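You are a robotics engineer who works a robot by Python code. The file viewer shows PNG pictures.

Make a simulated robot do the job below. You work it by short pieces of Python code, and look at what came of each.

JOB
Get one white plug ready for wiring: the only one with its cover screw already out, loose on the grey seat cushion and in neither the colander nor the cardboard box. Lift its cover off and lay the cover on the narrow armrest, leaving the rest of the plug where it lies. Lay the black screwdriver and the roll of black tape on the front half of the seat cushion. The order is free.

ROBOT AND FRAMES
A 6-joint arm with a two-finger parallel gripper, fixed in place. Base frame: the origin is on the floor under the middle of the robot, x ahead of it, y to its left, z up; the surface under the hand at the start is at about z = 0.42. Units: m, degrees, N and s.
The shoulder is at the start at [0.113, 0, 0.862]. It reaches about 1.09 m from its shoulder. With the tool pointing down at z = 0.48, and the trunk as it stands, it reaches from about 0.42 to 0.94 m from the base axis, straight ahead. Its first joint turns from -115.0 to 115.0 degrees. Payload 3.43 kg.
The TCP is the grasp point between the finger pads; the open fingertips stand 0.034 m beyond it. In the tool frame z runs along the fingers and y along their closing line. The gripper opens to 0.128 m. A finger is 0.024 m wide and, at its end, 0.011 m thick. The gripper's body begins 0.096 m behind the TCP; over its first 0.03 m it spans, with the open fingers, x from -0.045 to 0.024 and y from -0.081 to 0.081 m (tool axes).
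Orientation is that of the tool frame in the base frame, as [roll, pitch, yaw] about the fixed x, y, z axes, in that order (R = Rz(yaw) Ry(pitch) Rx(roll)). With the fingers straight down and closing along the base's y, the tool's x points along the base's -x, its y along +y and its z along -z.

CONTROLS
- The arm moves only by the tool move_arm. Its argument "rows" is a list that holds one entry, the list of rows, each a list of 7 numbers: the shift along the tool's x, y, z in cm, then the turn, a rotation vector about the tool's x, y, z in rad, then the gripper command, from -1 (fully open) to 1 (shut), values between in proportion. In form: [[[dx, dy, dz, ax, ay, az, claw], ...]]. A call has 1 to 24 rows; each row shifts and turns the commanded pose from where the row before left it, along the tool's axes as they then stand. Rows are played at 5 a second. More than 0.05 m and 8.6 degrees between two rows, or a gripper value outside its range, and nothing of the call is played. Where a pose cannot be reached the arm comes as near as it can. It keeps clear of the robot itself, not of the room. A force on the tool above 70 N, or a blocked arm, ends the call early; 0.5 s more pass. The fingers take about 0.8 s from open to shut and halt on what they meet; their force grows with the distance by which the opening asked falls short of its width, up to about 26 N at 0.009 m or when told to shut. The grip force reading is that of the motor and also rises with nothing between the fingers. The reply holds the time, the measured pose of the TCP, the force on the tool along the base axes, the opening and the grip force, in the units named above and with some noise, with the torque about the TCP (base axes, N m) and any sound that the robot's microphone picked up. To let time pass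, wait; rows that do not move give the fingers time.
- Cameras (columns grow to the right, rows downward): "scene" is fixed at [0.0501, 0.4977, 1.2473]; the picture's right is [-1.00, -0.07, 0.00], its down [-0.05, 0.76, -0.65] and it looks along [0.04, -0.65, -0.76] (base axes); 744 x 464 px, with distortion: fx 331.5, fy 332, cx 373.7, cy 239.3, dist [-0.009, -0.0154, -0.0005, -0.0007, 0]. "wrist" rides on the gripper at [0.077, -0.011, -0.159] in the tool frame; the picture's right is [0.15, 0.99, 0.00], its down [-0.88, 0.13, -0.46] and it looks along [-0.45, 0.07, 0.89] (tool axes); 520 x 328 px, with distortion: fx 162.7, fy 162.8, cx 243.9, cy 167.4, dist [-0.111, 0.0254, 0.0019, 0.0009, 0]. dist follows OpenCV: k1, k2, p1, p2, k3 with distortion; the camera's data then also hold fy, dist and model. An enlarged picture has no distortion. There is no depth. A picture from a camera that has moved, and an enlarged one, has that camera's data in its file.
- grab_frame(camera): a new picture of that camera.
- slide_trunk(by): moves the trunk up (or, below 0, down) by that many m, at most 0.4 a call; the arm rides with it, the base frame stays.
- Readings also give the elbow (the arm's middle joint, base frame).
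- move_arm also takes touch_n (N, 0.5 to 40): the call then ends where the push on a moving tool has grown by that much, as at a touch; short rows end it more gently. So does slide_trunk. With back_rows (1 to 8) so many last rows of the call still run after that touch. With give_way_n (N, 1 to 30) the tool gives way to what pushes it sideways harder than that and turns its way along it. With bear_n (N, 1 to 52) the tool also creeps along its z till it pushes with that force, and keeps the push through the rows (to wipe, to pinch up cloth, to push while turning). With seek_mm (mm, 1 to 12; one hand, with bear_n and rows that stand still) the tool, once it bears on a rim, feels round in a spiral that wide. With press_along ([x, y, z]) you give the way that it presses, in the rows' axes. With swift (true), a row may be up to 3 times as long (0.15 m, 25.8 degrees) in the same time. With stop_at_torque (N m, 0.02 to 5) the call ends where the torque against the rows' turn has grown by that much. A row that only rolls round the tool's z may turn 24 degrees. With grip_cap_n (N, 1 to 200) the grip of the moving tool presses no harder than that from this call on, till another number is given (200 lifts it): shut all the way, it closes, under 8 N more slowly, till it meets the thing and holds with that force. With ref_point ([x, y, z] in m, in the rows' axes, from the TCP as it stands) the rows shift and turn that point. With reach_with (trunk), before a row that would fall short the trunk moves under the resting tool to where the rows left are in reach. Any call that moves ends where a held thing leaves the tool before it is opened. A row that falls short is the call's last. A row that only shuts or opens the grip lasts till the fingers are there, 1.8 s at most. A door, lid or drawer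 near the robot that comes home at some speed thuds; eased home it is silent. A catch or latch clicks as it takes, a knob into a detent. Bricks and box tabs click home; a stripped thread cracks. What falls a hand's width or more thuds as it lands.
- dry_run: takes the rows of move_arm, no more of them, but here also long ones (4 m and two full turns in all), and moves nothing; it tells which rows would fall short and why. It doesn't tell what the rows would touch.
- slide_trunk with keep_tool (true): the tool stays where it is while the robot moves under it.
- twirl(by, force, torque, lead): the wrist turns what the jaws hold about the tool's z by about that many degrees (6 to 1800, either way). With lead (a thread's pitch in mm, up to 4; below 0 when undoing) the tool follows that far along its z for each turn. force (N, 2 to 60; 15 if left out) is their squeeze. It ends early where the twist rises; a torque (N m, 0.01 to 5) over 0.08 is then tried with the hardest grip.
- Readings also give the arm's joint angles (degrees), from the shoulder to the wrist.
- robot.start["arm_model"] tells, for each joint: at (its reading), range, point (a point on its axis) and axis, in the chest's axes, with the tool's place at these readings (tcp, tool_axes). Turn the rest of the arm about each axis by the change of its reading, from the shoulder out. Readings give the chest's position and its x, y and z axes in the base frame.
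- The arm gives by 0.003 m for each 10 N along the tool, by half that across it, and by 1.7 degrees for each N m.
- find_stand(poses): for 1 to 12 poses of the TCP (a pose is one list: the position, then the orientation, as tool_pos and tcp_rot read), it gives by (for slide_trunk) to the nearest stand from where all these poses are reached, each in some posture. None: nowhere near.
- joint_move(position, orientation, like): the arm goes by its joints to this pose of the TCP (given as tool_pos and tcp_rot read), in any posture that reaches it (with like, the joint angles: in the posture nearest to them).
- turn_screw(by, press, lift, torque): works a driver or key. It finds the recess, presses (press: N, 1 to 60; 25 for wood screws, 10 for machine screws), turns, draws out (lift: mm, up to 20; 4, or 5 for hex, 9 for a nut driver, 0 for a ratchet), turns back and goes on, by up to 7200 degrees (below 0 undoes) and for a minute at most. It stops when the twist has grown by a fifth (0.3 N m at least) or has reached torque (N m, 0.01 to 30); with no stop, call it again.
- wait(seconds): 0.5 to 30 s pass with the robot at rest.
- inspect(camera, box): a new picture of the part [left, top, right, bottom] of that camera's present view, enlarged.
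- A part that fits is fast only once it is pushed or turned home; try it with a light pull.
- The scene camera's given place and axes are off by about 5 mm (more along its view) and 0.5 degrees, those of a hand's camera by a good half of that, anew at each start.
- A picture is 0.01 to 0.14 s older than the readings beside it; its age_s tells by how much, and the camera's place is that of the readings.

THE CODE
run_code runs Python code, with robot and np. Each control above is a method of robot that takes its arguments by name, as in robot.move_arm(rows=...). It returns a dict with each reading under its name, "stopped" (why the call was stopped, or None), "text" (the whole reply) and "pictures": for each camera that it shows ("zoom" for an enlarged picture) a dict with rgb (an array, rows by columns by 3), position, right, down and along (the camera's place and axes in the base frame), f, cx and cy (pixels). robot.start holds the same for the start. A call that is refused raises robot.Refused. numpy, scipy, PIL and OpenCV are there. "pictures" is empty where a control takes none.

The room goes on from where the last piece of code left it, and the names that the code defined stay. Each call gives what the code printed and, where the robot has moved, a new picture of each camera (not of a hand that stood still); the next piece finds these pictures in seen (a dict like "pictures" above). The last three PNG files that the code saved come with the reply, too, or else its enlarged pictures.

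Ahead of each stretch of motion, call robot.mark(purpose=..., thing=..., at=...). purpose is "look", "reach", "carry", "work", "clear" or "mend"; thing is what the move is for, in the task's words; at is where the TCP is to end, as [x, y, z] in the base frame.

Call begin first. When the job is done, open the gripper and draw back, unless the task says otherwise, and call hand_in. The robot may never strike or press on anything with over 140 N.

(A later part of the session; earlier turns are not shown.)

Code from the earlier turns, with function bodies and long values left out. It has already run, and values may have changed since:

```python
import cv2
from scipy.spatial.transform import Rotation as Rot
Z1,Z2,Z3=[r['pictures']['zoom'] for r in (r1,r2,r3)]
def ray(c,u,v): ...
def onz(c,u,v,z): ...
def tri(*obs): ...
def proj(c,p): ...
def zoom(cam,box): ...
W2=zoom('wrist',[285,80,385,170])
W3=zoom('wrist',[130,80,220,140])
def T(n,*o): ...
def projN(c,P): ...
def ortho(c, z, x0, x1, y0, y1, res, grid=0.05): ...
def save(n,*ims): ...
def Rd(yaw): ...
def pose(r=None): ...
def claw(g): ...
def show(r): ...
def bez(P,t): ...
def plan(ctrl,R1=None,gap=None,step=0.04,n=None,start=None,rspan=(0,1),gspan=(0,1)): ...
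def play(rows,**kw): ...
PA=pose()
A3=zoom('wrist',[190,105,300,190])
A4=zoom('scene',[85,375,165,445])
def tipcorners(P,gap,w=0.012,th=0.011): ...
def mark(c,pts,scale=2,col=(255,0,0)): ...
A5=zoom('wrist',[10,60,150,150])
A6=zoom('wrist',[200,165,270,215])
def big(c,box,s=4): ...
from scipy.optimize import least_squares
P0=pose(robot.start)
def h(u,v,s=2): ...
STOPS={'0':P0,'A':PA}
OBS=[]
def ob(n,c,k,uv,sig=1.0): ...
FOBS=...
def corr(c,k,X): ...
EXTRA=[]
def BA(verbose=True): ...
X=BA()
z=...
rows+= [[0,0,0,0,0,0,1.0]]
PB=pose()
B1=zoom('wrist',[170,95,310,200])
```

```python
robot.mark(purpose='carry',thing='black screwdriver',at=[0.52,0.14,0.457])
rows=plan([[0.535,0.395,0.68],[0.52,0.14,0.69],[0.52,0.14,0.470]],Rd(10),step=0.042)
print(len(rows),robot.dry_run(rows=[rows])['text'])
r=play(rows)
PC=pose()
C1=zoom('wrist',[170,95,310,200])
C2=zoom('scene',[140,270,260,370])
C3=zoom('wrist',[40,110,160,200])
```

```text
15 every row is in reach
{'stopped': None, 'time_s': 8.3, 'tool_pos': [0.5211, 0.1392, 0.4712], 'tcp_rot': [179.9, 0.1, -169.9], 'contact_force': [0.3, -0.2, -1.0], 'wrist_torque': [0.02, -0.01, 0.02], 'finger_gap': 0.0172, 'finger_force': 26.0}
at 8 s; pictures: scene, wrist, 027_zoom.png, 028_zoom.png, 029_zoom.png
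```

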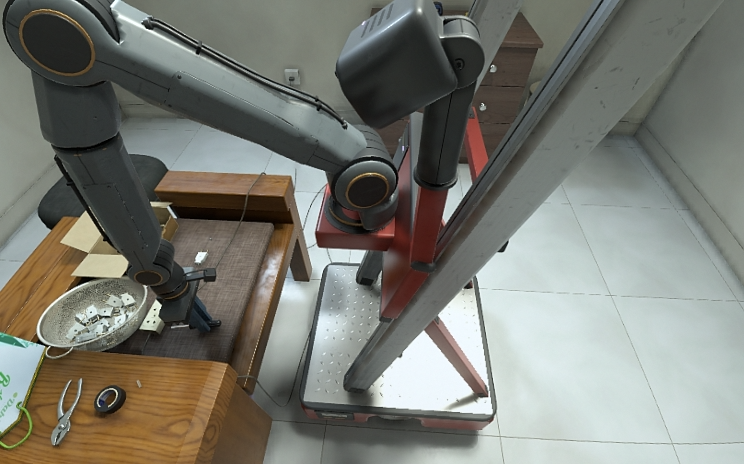

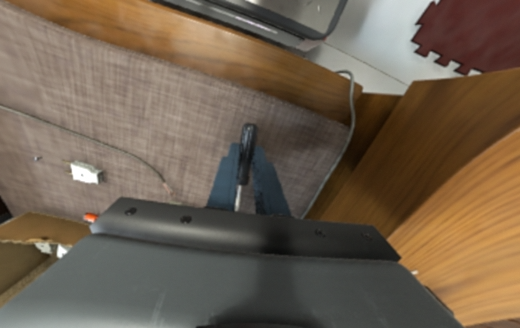

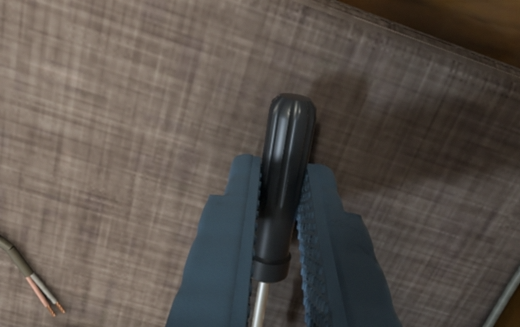

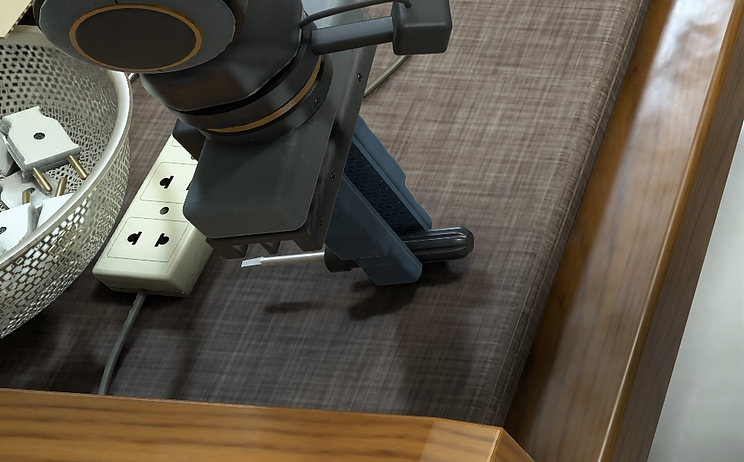

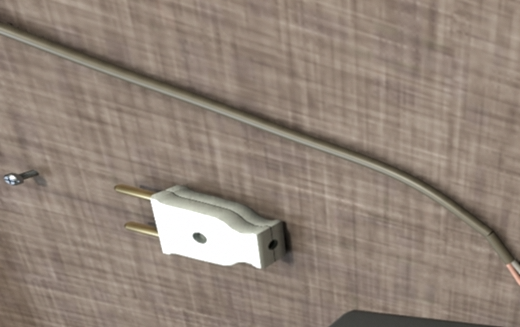

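```python
C4=zoom('wrist',[52,150,112,195])
save('c4.png',big(C4,[0,0,520,327],2))
rows=[[0,0,0.4,0,0,0,1.0]]*2+[[0,0,0.2,0,0,0,1.0]]*7
r=play(rows,touch_n=2.5)
print(r['text'])
PD=pose()
D1=zoom('wrist',[170,95,310,200])
D2=zoom('scene',[165,295,235,350])
save('d1.png',big(D1,[0,0,520,327],2));save('d2.png',D2['rgb'])
```

```text
{'stopped': "stopped in row 6: the force on the tool changed by as much as was asked; the commanded pose now lies on the row's line, as far along as the tool got", 'time_s': 10.0, 'tool_pos': [0.5192, 0.1405, 0.4587], 'tcp_rot': [179.9, 0.2, -169.9], 'contact_force': [-0.8, -0.2, 0.3], 'wrist_torque': [0.01, -0.01, 0.0], 'finger_gap': 0.0171, 'finger_force': 26.2}
time_s: 10.0
tool_pos: [0.5192, 0.1405, 0.4587]
tcp_rot: [179.9, 0.2, -169.9]
contact_force: [-0.8, -0.2, 0.3]
wrist_torque: [0.01, -0.01, 0.0]
finger_gap: 0.0171
finger_force: 26.2
joint angles: [-19.0, 46.7, 0.0, 125.8, 0.6, 7.4, 8.3]
elbow: [0.4309, 0.1108, 1.1195]
joints allow a turn about the tool's z of: [170.0, -180.0]
trunk travel left (down, up): [-0.377, 0.413]
chest position: [0.1128, 0.001, 0.8612]
chest axes: [[1.0, 0.0, 0.0], [0.0, 1.0, -0.0001], [0.0, 0.0001, 1.0]]
stopped in row 6: the force on the tool changed by as much as was asked; the commanded pose now lies on the row's line, as far along as the tool got
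at 10 s; pictures: scene, wrist, c4.png, d1.png, d2.png
```

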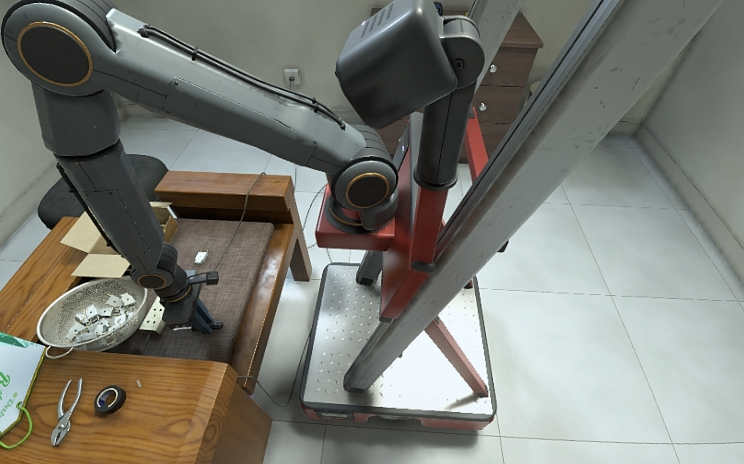

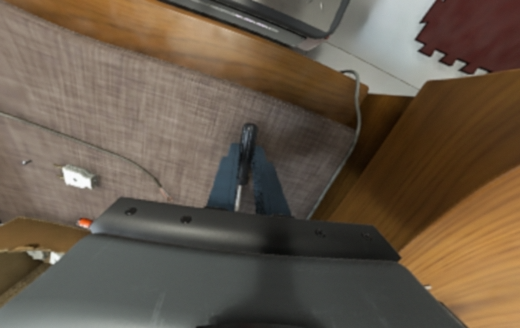

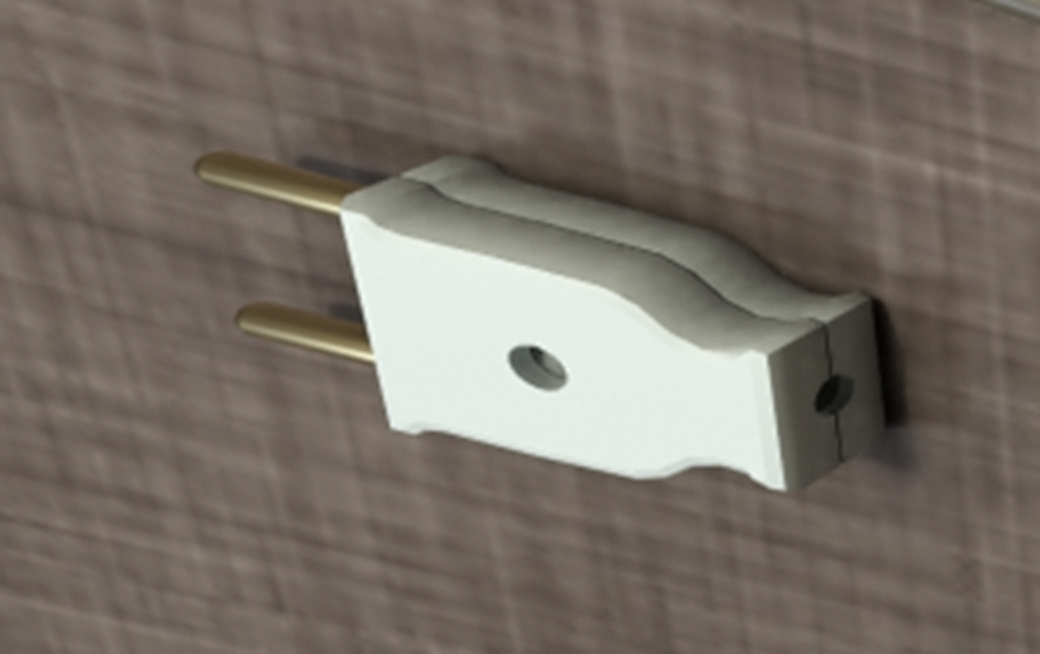

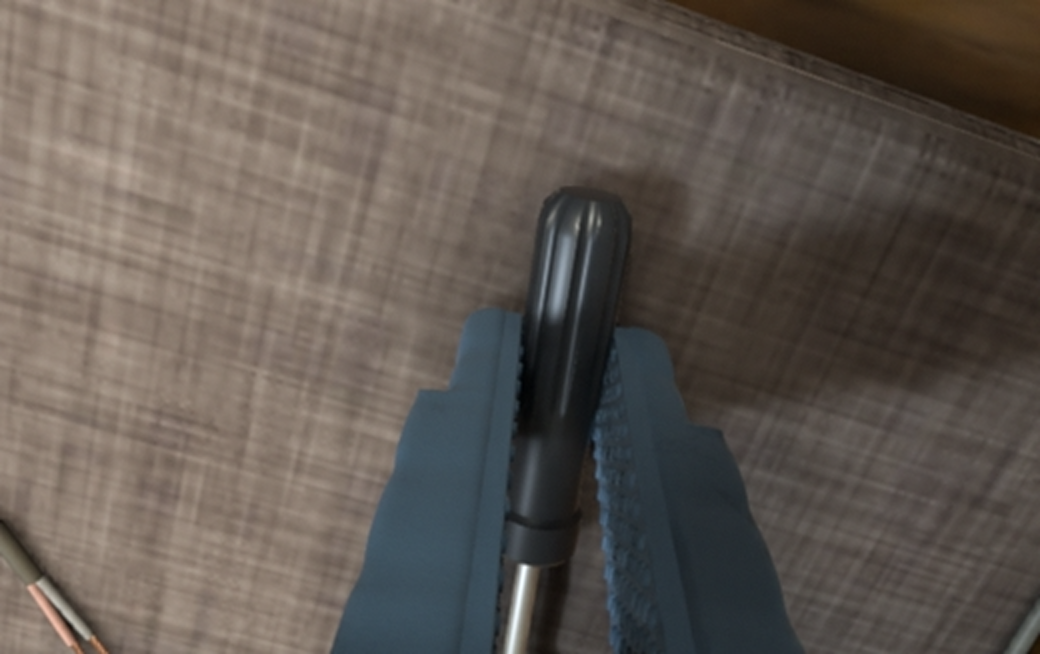

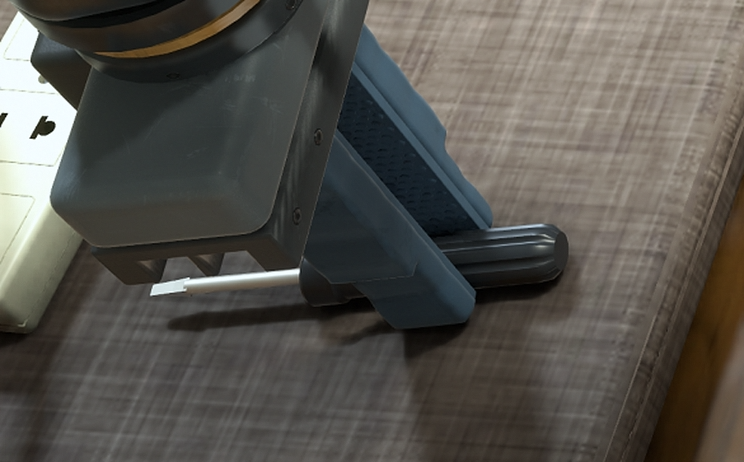

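```python
STOPS.update(B=PB,C=PC)
ob('bita',B1,'B',(89.5,163));ob('bitb',B1,'B',(127.5,147.5))
ob('hole',C4,'C',h(538,367),1.5);ob('cordhole',C4,'C',h(833,394),1.5);ob('pinN',C4,'C',h(196,166),2);ob('pinF',C4,'C',h(238,317),2)
ob('screw',C3,'C',(12,179))
FOBS+=[('B',.0172,1,-1,B1,'B',(260.5,157)),('B',.0172,1,1,B1,'B',(307.5,163.5))]
X=BA()
# tape ring (pale core) fit
def ringfit(c,k,box,z):
    l,t,r_,b=box;im=c['rgb'][t:b,l:r_].astype(int)
    m=(im[...,0]>170)&(im[...,1]>165)&(im[...,2]>125)
    v,u=np.nonzero(m);cc=corr(c,k,X)
    Pn=np.array([onz(cc,a+l,b_+t,z)[:2] for a,b_ in zip(u,v)])
    s=least_squares(lambda q:np.linalg.norm(Pn-q[:2],axis=1)-q[2],[*Pn.mean(0),.018],loss='soft_l1',f_scale=.001)
    return s.x
for z in (0.556,0.558,0.560):
    print(z,ringfit(W2,'0',(175,145,245,210),z),ringfit(B1,'B',(105,232,195,322),z),ringfit(Z2,'S',(292,148,390,235),z))
```

```text
cost 12.008989527247156 131 1.638631936489745
s [ 0.0012  0.005   0.0049  0.0065 -0.0002 -0.0038] [0.0039 0.0029 0.0041]
w [-0.0028 -0.0018  0.0046  0.0063  0.0074  0.0051] [0.001  0.0006 0.0018]
fin [-0.      0.0011 -0.0001] [0.0003 0.0002 0.0007]
e0 [-0.     -0.0001  0.0001 -0.0005  0.0002 -0.0009] [0.0004 0.0004 0.0004]
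eA [-0.0001 -0.0002 -0.0001 -0.0012  0.0004 -0.0002] [0.0004 0.0004 0.0004]
eB [-0.0001  0.0001 -0.0001  0.0016 -0.      0.0002] [0.0004 0.0004 0.0004]
eC [ 0.0003  0.0002  0.      0.0002 -0.0004  0.0006] [0.0005 0.0004 0.0004]
bita [0.5563 0.3183 0.5418] [0.001  0.0006 0.0022]
bitb [0.5434 0.3309 0.5422] [0.001  0.0006 0.0022]
cordhole [ 0.6269 -0.0599  0.4275] [0.002  0.0016 0.0026]
flap [0.5862 0.3682 0.5587] [0.0012 0.0007 0.0021]
hole [ 0.627  -0.0834  0.4344] [0.0019 0.0016 0.0024]
pinF [ 0.6368 -0.1202  0.4275] [0.002  0.0018 0.0024]
pinN [ 0.6171 -0.1191  0.4287] [0.002  0.0018 0.0025]
pivot [0.6608 0.4195 0.5472] [0.0017 0.0009 0.0025]
ps1 [0.6601 0.0939 0.4494] [0.0029 0.0029 0.0044]
ps2 [0.662  0.1289 0.448 ] [0.0031 0.0027 0.0047]
screw [ 0.627  -0.1604  0.4276] [0.002  0.0018 0.0024]
sdtip [0.6208 0.4163 0.5488] [0.0014 0.0007 0.0023]
0.556 [0.5882 0.3624 0.0181] [0.5899 0.3605 0.0182] [0.5906 0.3605 0.0181]
0.558 [0.5879 0.3614 0.018 ] [0.5885 0.3606 0.018 ] [0.589  0.3609 0.018 ]
0.56 [0.5876 0.3603 0.018 ] [0.5871 0.3606 0.0177] [0.5875 0.3613 0.018 ]
at 10 s; pictures: none, as the robot has not moved
```

```python
robot.mark(purpose='clear',thing='black screwdriver',at=[0.519,0.1405,0.459])
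r=play([[0,0,0,0,0,0,claw(0.04)]])
robot.mark(purpose='reach',thing='roll of black tape',at=[0.588,0.361,0.578])
rows=plan([[0.519,0.14,0.66],[0.588,0.361,0.70],[0.588,0.361,0.66],[0.588,0.361,0.578]],Rd(10),gap=0.076,step=0.042,gspan=(.15,.6))
print(len(rows),robot.dry_run(rows=[rows])['text'])
r=play(rows)
PE=pose()
E1=zoom('wrist',[170,95,330,200])
E2=zoom('scene',[60,365,170,450])
E3=zoom('scene',[140,270,260,370])
```

```text
{'stopped': None, 'time_s': 10.7, 'tool_pos': [0.5192, 0.1406, 0.4585], 'tcp_rot': [179.9, 0.2, -169.9], 'contact_force': [0.1, 0.4, -1.1], 'wrist_torque': [-0.03, 0.01, 0.03], 'finger_gap': 0.0401, 'finger_force': 0.1}
15 every row is in reach
{'stopped': None, 'time_s': 14.3, 'tool_pos': [0.5907, 0.36, 0.5761], 'tcp_rot': [-179.9, -0.1, -170.3], 'contact_force': [-0.5, 0.4, -0.4], 'wrist_torque': [0.0, 0.04, 0.01], 'finger_gap': 0.0759, 'finger_force': 0.1}
at 14 s; pictures: scene, wrist, 039_zoom.png, 040_zoom.png, 041_zoom.png
```

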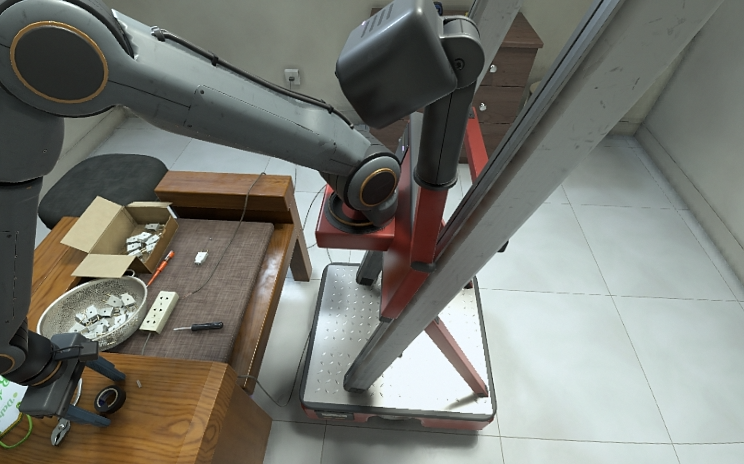

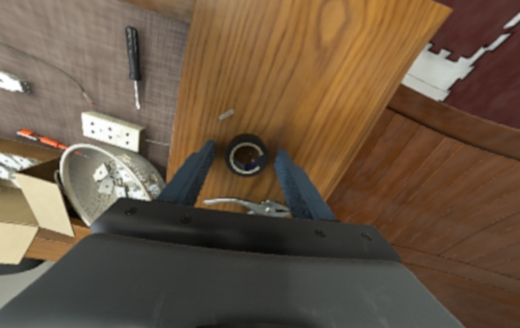

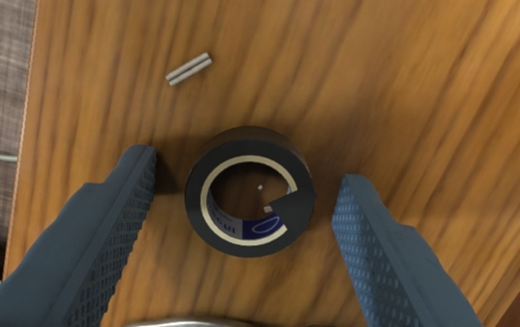

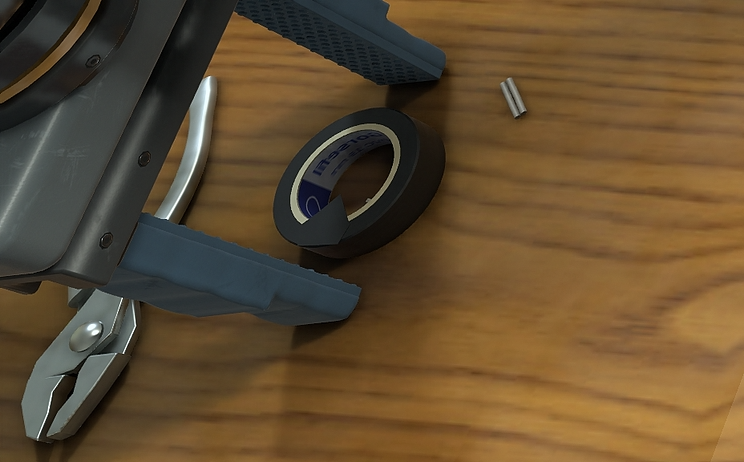

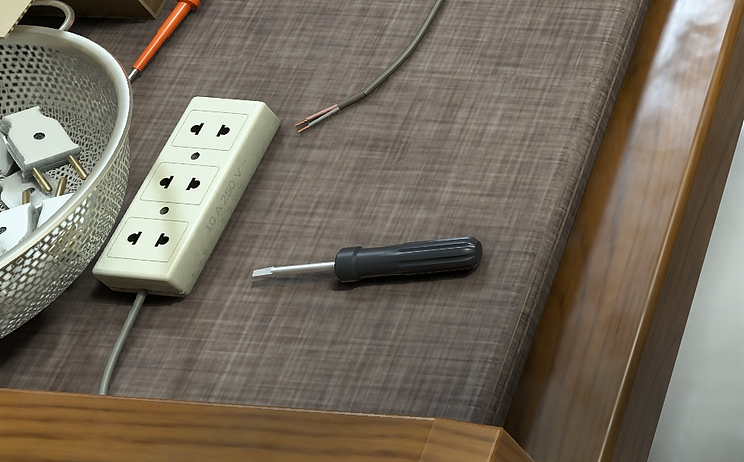

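```python
r=play([[0,0,0,0,0,0,1.0]])
assert 0.044<r['finger_gap']<0.056
zg=r['tool_pos'][2]
robot.mark(purpose='carry',thing='roll of black tape',at=[0.52,0.04,zg-0.12])
p,_=pose()
rows=plan([[p[0],p[1],0.69],[0.52,0.04,0.69],[0.52,0.04,zg-0.12+0.011]],Rd(0),step=0.042)
print(len(rows),robot.dry_run(rows=[rows])['text'])
r=play(rows)
PF=pose()
F1=zoom('wrist',[170,95,330,200])
q=proj(r['pictures']['wrist'] if 'wrist' in r['pictures'] else robot.grab_frame(camera='wrist')['pictures']['wrist'],[0.627,-0.088,0.43]);print(q)
F2=zoom('wrist',[int(q[0]-35),int(q[1]-24),int(q[0]+35),int(q[1]+24)])
F3=zoom('scene',[140,240,270,350])
```

```text
{'stopped': None, 'time_s': 15.5, 'tool_pos': [0.5908, 0.3601, 0.5766], 'tcp_rot': [-179.9, -0.2, -170.3], 'contact_force': [0.7, -1.0, -1.0], 'wrist_torque': [0.0, 0.01, 0.02], 'finger_gap': 0.0498, 'finger_force': 25.8}
17 every row is in reach
{'stopped': None, 'time_s': 19.2, 'tool_pos': [0.5198, 0.0397, 0.4673], 'tcp_rot': [179.9, 0.1, -179.7], 'contact_force': [0.3, -0.2, -0.3], 'wrist_torque': [-0.02, 0.01, 0.01], 'finger_gap': 0.0498, 'finger_force': 25.8}
[154.7562 203.534 ]
at 19 s; pictures: scene, wrist, 046_zoom.png, 048_zoom.png, 049_zoom.png
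```

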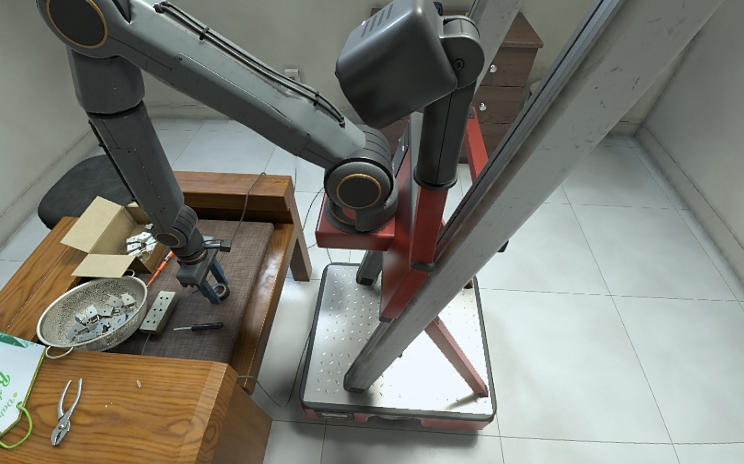

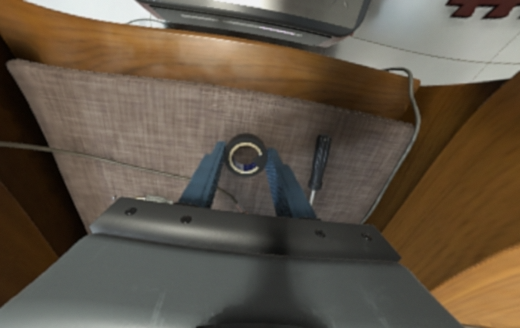

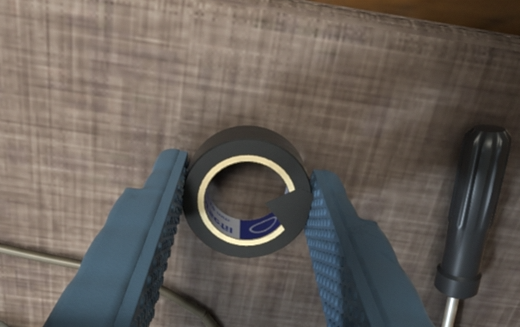

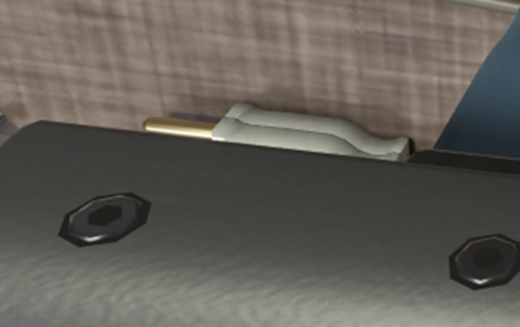

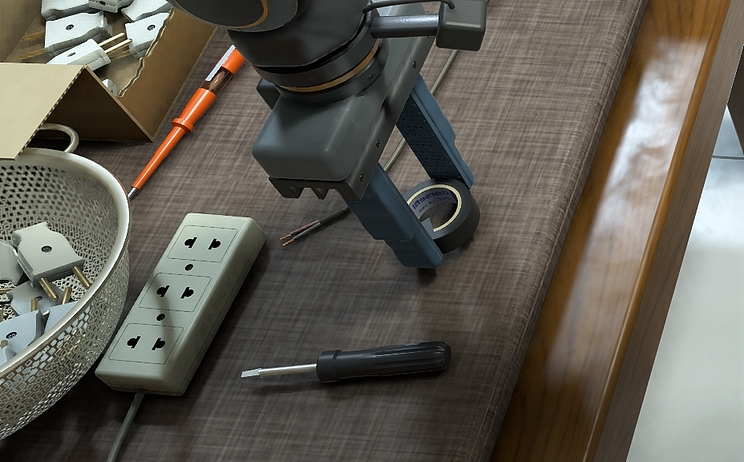

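```python
rows=[[0,0,0.35,0,0,0,1.0]]*2+[[0,0,0.15,0,0,0,1.0]]*6
r=play(rows,touch_n=2.5)
PG=pose()
G1=zoom('wrist',[170,95,330,200])
G2=zoom('scene',[190,265,250,315])
```

```text
{'stopped': "stopped in row 6: the force on the tool changed by as much as was asked; the commanded pose now lies on the row's line, as far along as the tool got", 'time_s': 20.9, 'tool_pos': [0.5198, 0.0406, 0.4571], 'tcp_rot': [179.9, 0.1, -179.7], 'contact_force': [-0.5, 0.0, 0.8], 'wrist_torque': [-0.01, 0.0, -0.01], 'finger_gap': 0.0498, 'finger_force': 25.9}
at 21 s; pictures: scene, wrist, 052_zoom.png, 053_zoom.png
```

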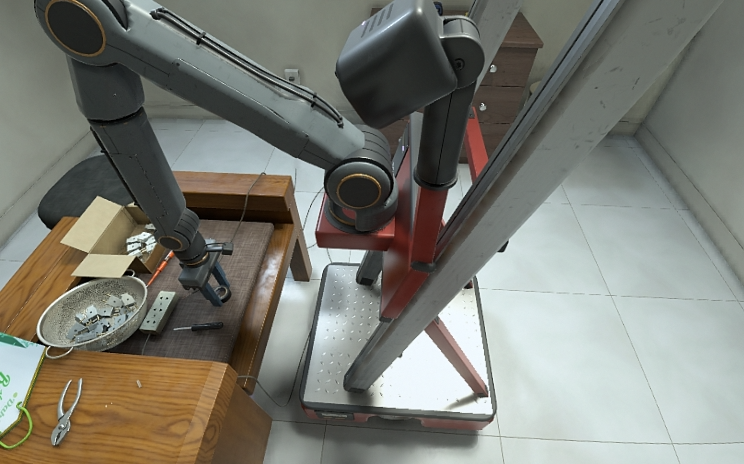

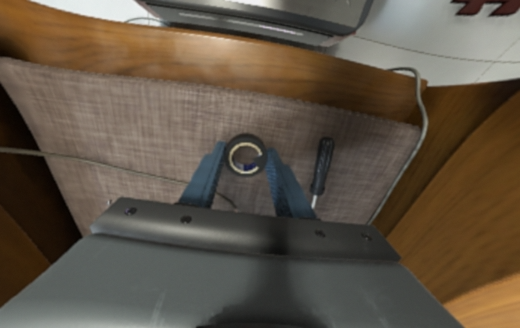

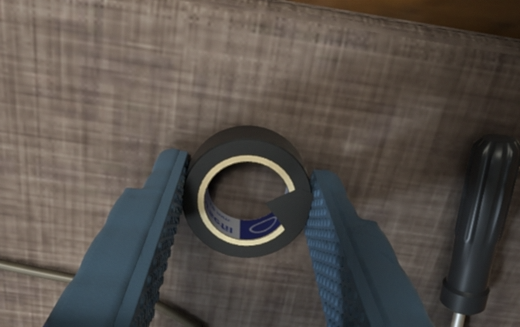

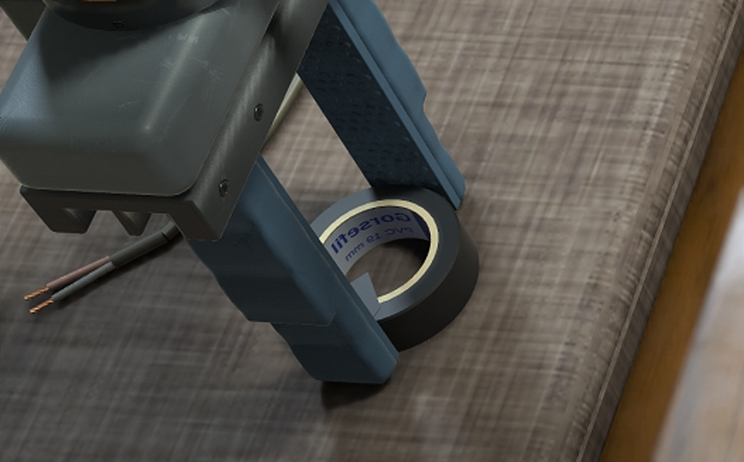

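```python
STOPS.update(E=PE,F=PF)
ob('bita',E1,'E',(168.5,81));ob('bitb',E1,'E',(210.5,57.5));ob('flap',E1,'E',(268.5,203.5))
ob('pinN',F2,'F',(143.5,124),2)
FOBS+=[('E',.0759,1,-1,E1,'E',(155.5,148)),('E',.0759,1,1,E1,'E',(345,174)),
       ('E',.0759,1,-1,E2,'S',(440,78)),('E',.0759,1,1,E2,'S',(361,288))]
for n,a,b in (('tPF',(328,176),(391,428)),('tPN',(427,183),(341,208)),('tCF',(291,281),(786,490)),('tCN',(352,286),(767,354)),('bCN',(366,310),(868,298)),('sCN',(360,299),(824,322))):
    ob(n,Z3,'S',a,2.5);ob(n,C4,'C',h(*b),2)
for n,a in (('tPF',(146,240)),('tPN',(125,150)),('tCF',(282,277)),('tCN',(274,219))): ob(n,A5,'A',h(*a),1.5)
EXTRA[:]=[lambda X:(X['flap'][2]-0.0192-0.1197-X['bCN'][2])/0.0008]
X=BA()
```

```text
cost 20.64807054966026 192 3.353620992164724
s [-0.0003  0.0043  0.006   0.0067 -0.0009 -0.0019] [0.0036 0.0026 0.0038]
w [-0.0026 -0.0017  0.0051  0.0073  0.0047  0.0048] [0.0009 0.0005 0.0015]
fin [ 0.0001  0.0012 -0.0001] [0.0003 0.0002 0.0007]
e0 [-0.0001 -0.0001  0.0002 -0.0005  0.0003 -0.0012] [0.0004 0.0004 0.0005]
eA [ 0.0001 -0.0003 -0.0001 -0.0013  0.0011 -0.0002] [0.0003 0.0004 0.0004]
eB [-0.      0.0001 -0.      0.0012  0.0003  0.0003] [0.0003 0.0003 0.0004]
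eC [ 0.0004  0.0002  0.0001  0.0001 -0.0006  0.0007] [0.0005 0.0004 0.0004]
eE [-0.0003  0.0001 -0.0002  0.0001 -0.0009 -0.0001] [0.0004 0.0003 0.0004]
eF [-0.      0.     -0.      0.0001  0.0001  0.    ] [0.0004 0.0004 0.0004]
bCN [ 0.6207 -0.0624  0.4189] [0.0018 0.0018 0.0019]
bita [0.5573 0.3179 0.5407] [0.0008 0.0005 0.0017]
bitb [0.5442 0.3307 0.5412] [0.0007 0.0004 0.0017]
cordhole [ 0.6282 -0.0604  0.427 ] [0.0018 0.0014 0.0022]
flap [0.5873 0.3681 0.5578] [0.0009 0.0005 0.0017]
hole [ 0.6283 -0.0841  0.4338] [0.0017 0.0012 0.002 ]
pinF [ 0.6381 -0.121   0.427 ] [0.0018 0.0014 0.0021]
pinN [ 0.6185 -0.12    0.4281] [0.0018 0.0013 0.0021]
pivot [0.6621 0.4197 0.5461] [0.0014 0.0008 0.0021]
ps1 [0.6612 0.0936 0.4489] [0.0028 0.0028 0.0042]
ps2 [0.6631 0.1286 0.4475] [0.003  0.0026 0.0045]
sCN [ 0.6189 -0.0608  0.4266] [0.0042 0.0041 0.005 ]
screw [ 0.6283 -0.1613  0.4271] [0.0018 0.0015 0.002 ]
sdtip [0.6219 0.4164 0.5477] [0.0011 0.0005 0.0018]
tCF [ 0.6384 -0.0621  0.4322] [0.002  0.0017 0.0024]
tCN [ 0.6198 -0.0617  0.4324] [0.002  0.0018 0.0025]
tPF [ 0.6423 -0.1009  0.4333] [0.0021 0.002  0.0024]
tPN [ 0.6139 -0.1003  0.4336] [0.0022 0.0023 0.0026]
at 21 s; pictures: none, as the robot has not moved
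```

```python
robot.mark(purpose='clear',thing='roll of black tape',at=[0.52,0.0406,0.457])
r=play([[0,0,0,0,0,0,claw(0.07)]])
robot.mark(purpose='reach',thing='cover of the white plug',at=[0.6285,-0.0835,0.463])
p,_=pose()
rows=plan([[p[0],p[1],0.54],[0.6285,-0.0835,0.55],[0.6285,-0.0835,0.486]],Rd(-91),gap=0.046,step=0.04,rspan=(.12,.95),gspan=(.3,.8))
print(len(rows),robot.dry_run(rows=[rows])['text'])
r=play(rows)
PH=pose()
H1=zoom('wrist',[205,120,290,175])
H2=zoom('scene',[165,225,235,280])
save('h1.png',big(H1,[0,0,520,327],2));save('h2.png',big(H2,[0,0,744,462],2))
```

```text
{'stopped': None, 'time_s': 21.7, 'tool_pos': [0.5189, 0.0401, 0.4573], 'tcp_rot': [179.9, 0.1, -179.7], 'contact_force': [-0.4, 0.3, -0.2], 'wrist_torque': [-0.02, 0.06, -0.04], 'finger_gap': 0.0697, 'finger_force': 0.0}
23 every row is in reach
{'stopped': None, 'time_s': 26.6, 'tool_pos': [0.6283, -0.0834, 0.4858], 'tcp_rot': [179.8, -0.2, 88.8], 'contact_force': [-0.3, -0.5, -0.5], 'wrist_torque': [0.03, 0.0, 0.02], 'finger_gap': 0.0469, 'finger_force': 0.0}
at 27 s; pictures: scene, wrist, h1.png, h2.png
```

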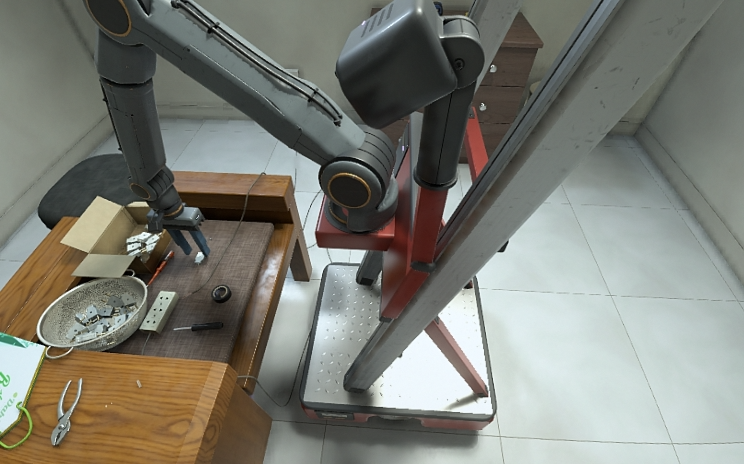

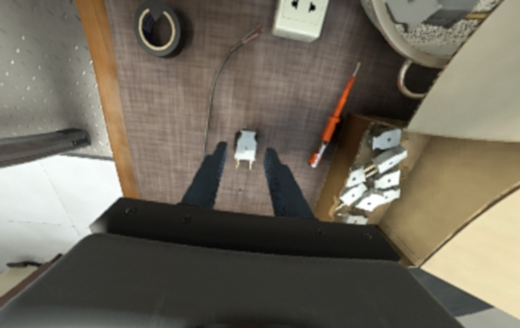

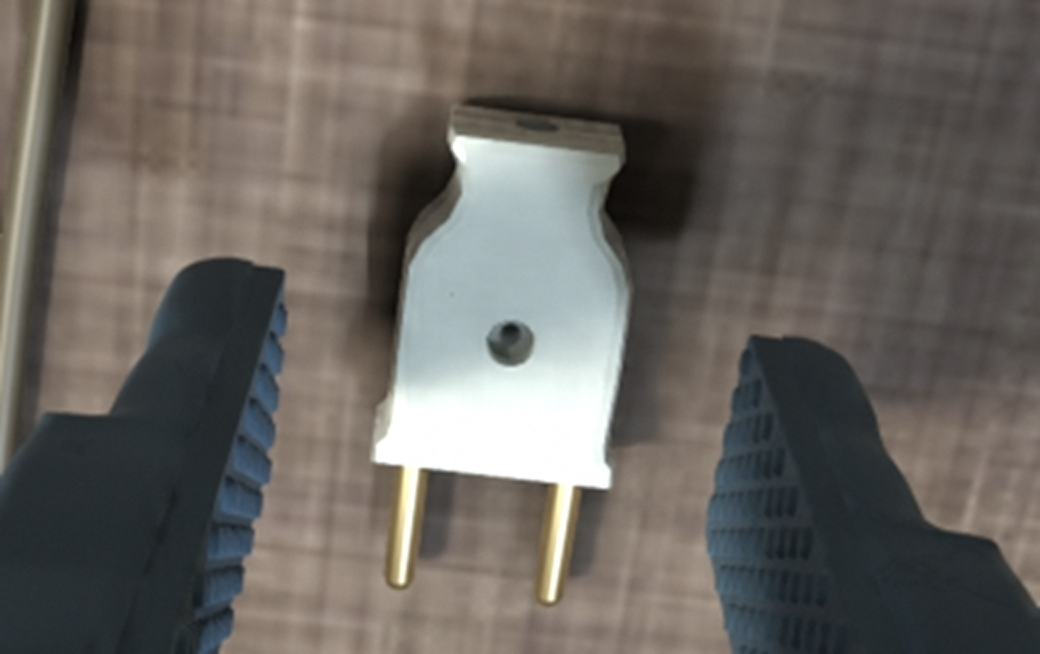

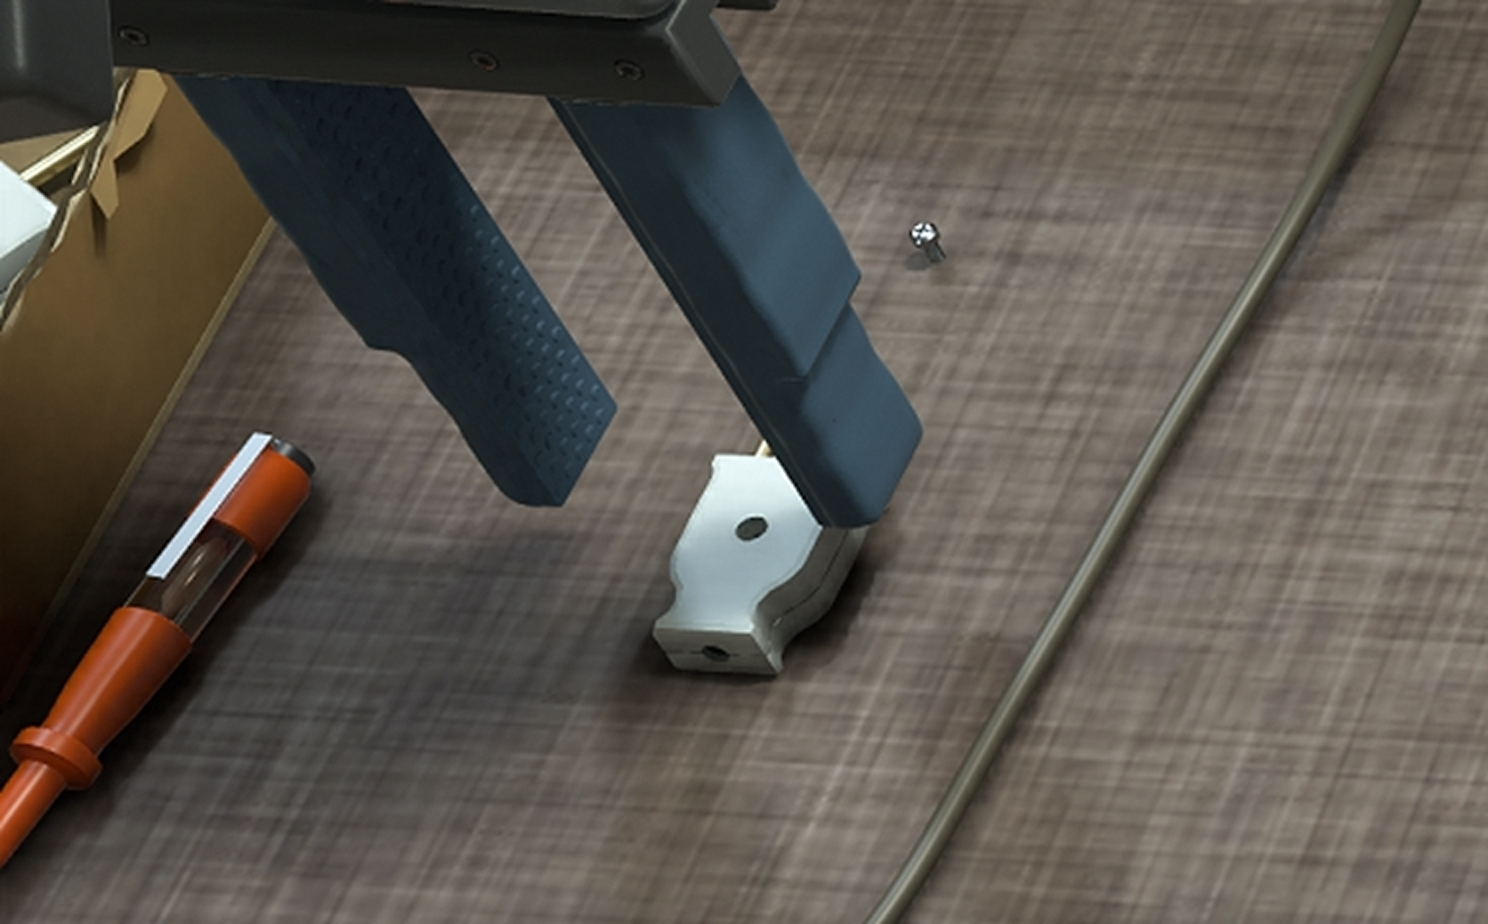

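```python
STOPS.update(H=PH)
for n,a in (('hole',(510.5,343)),('cordhole',(537,124)),('pinN',(398,587)),('pinF',(548,603)),('tPN',(373,461)),('tPF',(610,488)),('tCN',(452,136)),('tCF',(623,156))): ob(n,H1,'H',h(*a),1.5)
ob('hole',H2,'S',h(751,528),1.5);ob('cordhole',H2,'S',h(716,653),1.5)
FOBS+=[('H',.0469,1,-1,H1,'H',h(284,270)),('H',.0469,1,1,H1,'H',h(751,335)),
       ('H',.0469,1,1,H2,'S',h(561,504)),('H',.0469,-1,1,H2,'S',h(617,406)),('H',.0469,1,-1,H2,'S',h(820,524))]
X=BA()
p,R=PH
for n in ('hole','cordhole','pinN','pinF','tPN','tPF','tCN','tCF','bCN'):
    print(n,R.inv().apply(X[n]-p-X['eH'][:3])*1000)
save('o.png',ortho(corr(H1,'H',X),X['hole'][2]-.001,0.60,0.66,-0.13,-0.05,0.0001,0.01))
```

```text
cost 42.31100778617582 228 10.493018499942457
s [ 0.0004  0.0025  0.0041  0.0082 -0.0016 -0.0008] [0.003  0.0022 0.0035]
w [-0.0026 -0.0019  0.0054  0.0042  0.0039  0.0021] [0.0007 0.0005 0.0011]
fin [-0.0002  0.001  -0.0001] [0.0003 0.0002 0.0007]
e0 [-0.0001 -0.0002  0.0001 -0.0012  0.0003 -0.0011] [0.0004 0.0005 0.0004]
eA [ 0.     -0.0003 -0.0001 -0.0025  0.0005 -0.0007] [0.0003 0.0004 0.0004]
eB [-0.      0.0001 -0.      0.0005 -0.0003  0.0001] [0.0003 0.0003 0.0004]
eC [ 0.0008  0.0002  0.0001  0.0002 -0.0007  0.0012] [0.0007 0.0004 0.0004]
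eE [-0.0004  0.0002 -0.0002 -0.0001 -0.0013 -0.0002] [0.0004 0.0003 0.0004]
eF [ 0.0001  0.0002 -0.0001  0.0003 -0.0001  0.0003] [0.0004 0.0004 0.0004]
eH [-0.0001 -0.0002  0.0001  0.0105 -0.0045  0.0003] [0.0004 0.0005 0.0004]
bCN [ 0.6204 -0.06    0.4198] [0.0014 0.0015 0.0018]
bita [0.5571 0.3186 0.5413] [0.0007 0.0004 0.0016]
bitb [0.544  0.3313 0.5419] [0.0007 0.0004 0.0016]
cordhole [ 0.6293 -0.0594  0.4262] [0.0006 0.0006 0.0012]
flap [0.5868 0.3685 0.5587] [0.0009 0.0005 0.0016]
hole [ 0.6293 -0.083   0.433 ] [0.0006 0.0007 0.0012]
pinF [ 0.639  -0.1192  0.4265] [0.0007 0.0009 0.0013]
pinN [ 0.6198 -0.1191  0.4269] [0.0006 0.0008 0.0012]
pivot [0.6611 0.4201 0.5473] [0.0013 0.0007 0.002 ]
ps1 [0.662  0.0944 0.4482] [0.0025 0.0027 0.0039]
ps2 [0.6639 0.1294 0.4468] [0.0028 0.0026 0.0043]
sCN [ 0.6196 -0.0593  0.4262] [0.0038 0.0039 0.0048]
screw [ 0.6295 -0.16    0.4261] [0.0009 0.0012 0.0015]
sdtip [0.621  0.4168 0.5489] [0.0011 0.0005 0.0017]
tCF [ 0.6388 -0.0604  0.432 ] [0.0006 0.0006 0.0012]
tCN [ 0.6201 -0.0603  0.4321] [0.0006 0.0007 0.0013]
tPF [ 0.6435 -0.0999  0.4323] [0.0006 0.0008 0.0013]
tPN [ 0.6152 -0.0997  0.4323] [0.0006 0.0008 0.0013]
hole [ 0.5072  0.9613 52.8898]
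cordhole [24.0369  0.3825 59.8219]
pinN [-35.8098  -7.854   58.8785]
pinF [-35.5521  11.3198  59.3078]
tPN [-16.5495 -12.796   53.5122]
tPF [-16.0649  15.4467  53.5535]
tCN [22.9989 -8.7361 53.8303]
tCF [23.2723  9.9667 54.0188]
bCN [23.2541 -8.5204 66.179 ]
at 27 s; pictures: o.png
```

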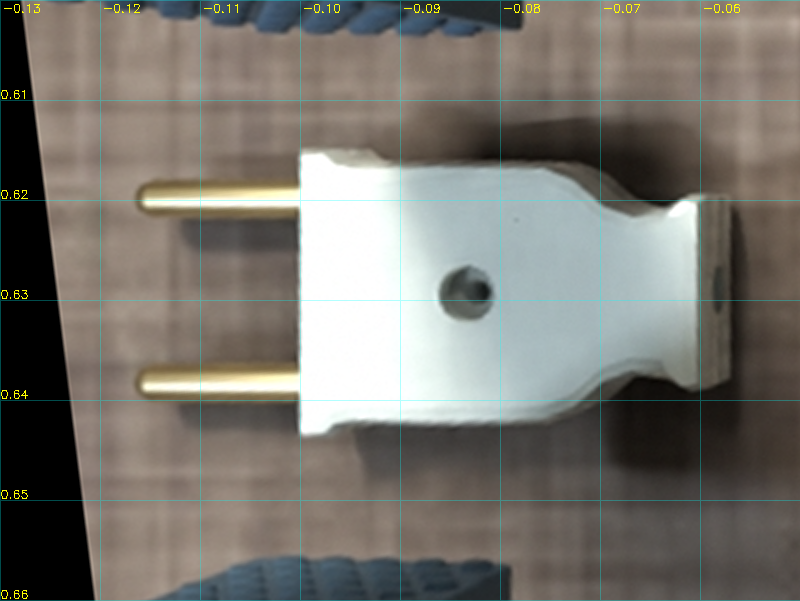

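```python
for k,c in (('0',W2),('A',A3),('B',B1),('C',C4),('E',E1),('F',F2),('H',H1)):
    p,R=STOPS[k];print(k,R.inv().apply(c['position']-p),R.inv().apply(c['along']),R.inv().apply(c['right']),c['f'])
for st,gp,sx,sy,c,k,uv in FOBS:
    if k!='S':
        p,R=STOPS[st];o,d=ray(c,*uv);o=R.inv().apply(o-p);d=R.inv().apply(d)
        print(st,sy,(o+d*(0.034-o[2])/d[2]-[0,sy*gp/2,0])*1000)
def corr(c,k,X):
    d=dict(c)
    if k=='S':
        dR=Rot.from_rotvec(X['s'][3:]);pos=c['position']+X['s'][:3]
    else:
        p,R=STOPS[k];e=X.get('e'+k,np.zeros(6));E=Rot.from_rotvec(e[3:])
        dR=E*Rot.from_rotvec(R.apply(X['w'][3:]));pos=p+e[:3]+E.apply(c['position']+R.apply(X['w'][:3])-p)
    d['position']=pos
    for a in('right','down','along'): d[a]=dR.apply(c[a])
    return d
def BA(verbose=True,ep=.0004,er=.001,resid=False):
    names=sorted({o[0] for o in OBS})
    X0={'s':np.zeros(6),'w':np.zeros(6),'fin':np.zeros(3)}
    for k in STOPS: X0['e'+k]=np.zeros(6)
    for n in names: X0[n]=tri(*[(o[1],*o[3]) for o in OBS if o[0]==n])[0]
    keys=list(X0);idx=np.cumsum([0]+[len(X0[k]) for k in keys])
    un=lambda x:{k:x[idx[i]:idx[i+1]] for i,k in enumerate(keys)}
    def f(x,pr=False):
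        X=un(x);res=[X['s']/np.r_[[.006]*3,[.009]*3],X['w']/np.r_[[.003]*3,[.005]*3],X['fin']/[.001,.002,.0007]]
        for k in STOPS: res.append(X['e'+k]/np.r_[[ep]*3,[er]*3])
        cc={}
        def g(c,k):
            if id(c) not in cc: cc[id(c)]=corr(c,k,X)
            return cc[id(c)]
        for n,c,k,uv,s in OBS:
            res.append((projN(g(c,k),X[n])-uv)/s)
            if pr and np.abs(res[-1]).max()>1.5: print(' res',n,k,res[-1])
        for st,gp,sx,sy,c,k,uv in FOBS:
            p,R=STOPS[st];e=X['e'+st]
            q=p+e[:3]+(Rot.from_rotvec(e[3:])*R).apply([sx*(.012+X['fin'][0]),sy*(gp/2+X['fin'][1]),.034+X['fin'][2]])
            res.append((projN(g(c,k),q)-uv)/(2 if k=='S' else 1))
            if pr and np.abs(res[-1]).max()>1.5: print(' fres',st,sx,sy,k,res[-1])
        for fn in EXTRA: res.append(np.atleast_1d(fn(X)))
        return np.concatenate(res)
    sol=least_squares(f,np.concatenate([X0[k] for k in keys]),x_scale=1e-3)
    X=un(sol.x);print('cost',sol.cost)
    if resid: f(sol.x,True)
    if verbose:
        for k in keys:
            if k in('s','w','fin','hole','cordhole','bCN') or k[0]=='e': print(k,X[k])
    return X
def rel(X,k,ns=('hole','cordhole','pinN','pinF','tPN','tPF','tCN','tCF','bCN')):
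    p,R=STOPS[k];e=X['e'+k]
    for n in ns: print('  ',n,(Rot.from_rotvec(e[3:])*R).inv().apply(X[n]-p-e[:3])*1000)
for ep,er in ((.0004,.001),(.001,.003)):
    X=BA(ep=ep,er=er,resid=True);rel(X,'H')
```

```text
0 [ 0.0793 -0.0115 -0.1599] [-0.4513  0.0664  0.8899] [ 0.1444  0.9896 -0.0006] 531.2
A [ 0.078  -0.0111 -0.1603] [-0.4512  0.0708  0.8896] [ 0.1478  0.989  -0.0037] 609.8
B [ 0.0781 -0.0122 -0.1596] [-0.4507  0.0707  0.8899] [ 0.1472  0.989  -0.0039] 486.3
C [ 0.0802 -0.01   -0.1592] [-0.4501  0.0665  0.8905] [ 0.1455  0.9893 -0.0004] 1043.5
E [ 0.0795 -0.0106 -0.1615] [-0.4499  0.0658  0.8906] [ 0.1436  0.9895 -0.0006] 483.6
F [ 0.0771 -0.0113 -0.1592] [-0.4498  0.0663  0.8907] [ 0.1443  0.9895 -0.0007] 1016.3
H [ 0.0754 -0.0119 -0.1592] [-0.4513  0.0666  0.8899] [0.1474 0.989  0.0007] 952.9
A -1 [11.3565  2.2115 34.    ]
A 1 [11.3443  6.2699 34.    ]
B -1 [11.9132  1.7281 34.    ]
B 1 [11.9635  4.4034 34.    ]
E -1 [12.5823  1.342  34.    ]
E 1 [12.6765  6.782  34.    ]
H -1 [ 9.1608  0.606  34.    ]
H 1 [ 9.3259  3.9693 34.    ]
cost 141.96455147625494
 res tPN S [-2.4363 -1.1982]
 fres A 1 -1 A [-3.3748  2.0516]
 fres A 1 1 A [-4.6849  1.9165]
 fres B 1 -1 B [-0.7236  3.212 ]
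 fres B 1 1 B [-0.6163  3.3599]
 fres E 1 -1 E [-1.4259  4.6499]
 fres E 1 1 E [-4.8748  4.4154]
 fres H 1 -1 H [ 3.5352 -5.8605]
 fres H 1 1 H [ 4.9065 -4.6431]
 fres H 1 1 S [-1.3857  1.6302]
 fres H 1 -1 S [-0.5409  1.5124]
s [0.0011 0.0027 0.0067 0.0072 0.0015 0.0001]
w [-0.001  -0.0011  0.0043  0.0073  0.0041  0.0016]
fin [-0.0001  0.0011 -0.0001]
e0 [ 0.     -0.0001  0.0004 -0.0005  0.0001 -0.0007]
eA [-0.0001 -0.0005 -0.0001 -0.      0.0003 -0.0004]
eB [ 0.      0.0002 -0.      0.0001 -0.      0.    ]
eC [ 0.0006  0.0005 -0.      0.0003 -0.0002  0.0013]
eE [-0.0003  0.0001 -0.0003  0.      0.     -0.0001]
eF [ 0.0001  0.      0.     -0.     -0.      0.0001]
eH [-0.0003 -0.0002  0.      0.      0.0001 -0.0002]
bCN [ 0.619  -0.0603  0.4208]
cordhole [ 0.6283 -0.0601  0.4268]
hole [ 0.6284 -0.0837  0.4337]
   hole [-0.2714  0.2822 52.1356]
   cordhole [23.3093 -0.3221 59.1509]
   pinN [-36.6983  -8.5536  58.0341]
   pinF [-36.5705  10.7323  58.5657]
   tPN [-17.8084 -13.5525  53.1531]
   tPF [-17.0112  14.8766  52.8516]
   tCN [22.2808 -9.4709 53.1315]
   tCF [22.5589  9.3011 53.3469]
   bCN [22.9102 -9.6389 65.0704]
cost 134.2133172547748
 res tPN S [-2.4681 -1.1694]
 fres A 1 -1 A [-3.3945  2.1885]
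 fres A 1 1 A [-4.7266  1.9618]
 fres B 1 -1 B [-0.8377  3.2843]
 fres B 1 1 B [-0.5494  3.4317]
 fres E 1 -1 E [-1.3754  4.7701]
 fres E 1 1 E [-4.9827  4.4115]
 fres H 1 -1 H [ 3.4716 -5.6137]
 fres H 1 1 H [ 4.8518 -4.5222]
 fres H 1 1 S [-1.3048  1.7519]
 fres H 1 -1 S [-0.3499  1.6536]
s [-0.0001  0.0022  0.0062  0.0076  0.0001  0.0004]
w [-0.0002 -0.0014  0.004   0.0062  0.0021  0.0018]
fin [ 0.0001  0.0012 -0.0001]
e0 [-0.0002 -0.0001  0.0005 -0.0013  0.0007 -0.0008]
eA [-0.0001 -0.0007 -0.0003 -0.0008  0.0007 -0.0001]
eB [ 0.0001  0.0003 -0.      0.0001 -0.0001  0.0002]
eC [ 0.0008  0.0005  0.0001  0.0009 -0.0008  0.0024]
eE [-0.0002  0.0001 -0.0007  0.      0.0001 -0.0002]
eF [ 0.0002  0.0002  0.      0.0001 -0.0001  0.0005]
eH [-0.0005 -0.0004  0.0002  0.001  -0.0002 -0.001 ]
bCN [ 0.6189 -0.0601  0.4213]
cordhole [ 0.6282 -0.0599  0.4273]
hole [ 0.6283 -0.0836  0.4341]
   hole [-0.0095  0.295  51.8583]
   cordhole [23.6011 -0.3364 58.8321]
   pinN [-36.4722  -8.4912  57.8059]
   pinF [-36.3749  10.8149  58.3598]
   tPN [-17.5119 -13.54    52.8687]
   tPF [-16.7333  14.9139  52.5665]
   tCN [22.5873 -9.4909 52.8033]
   tCF [22.8632  9.2921 53.0128]
   bCN [23.1716 -9.6105 64.7788]
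at 27 s; pictures: none, as the robot has not moved
```

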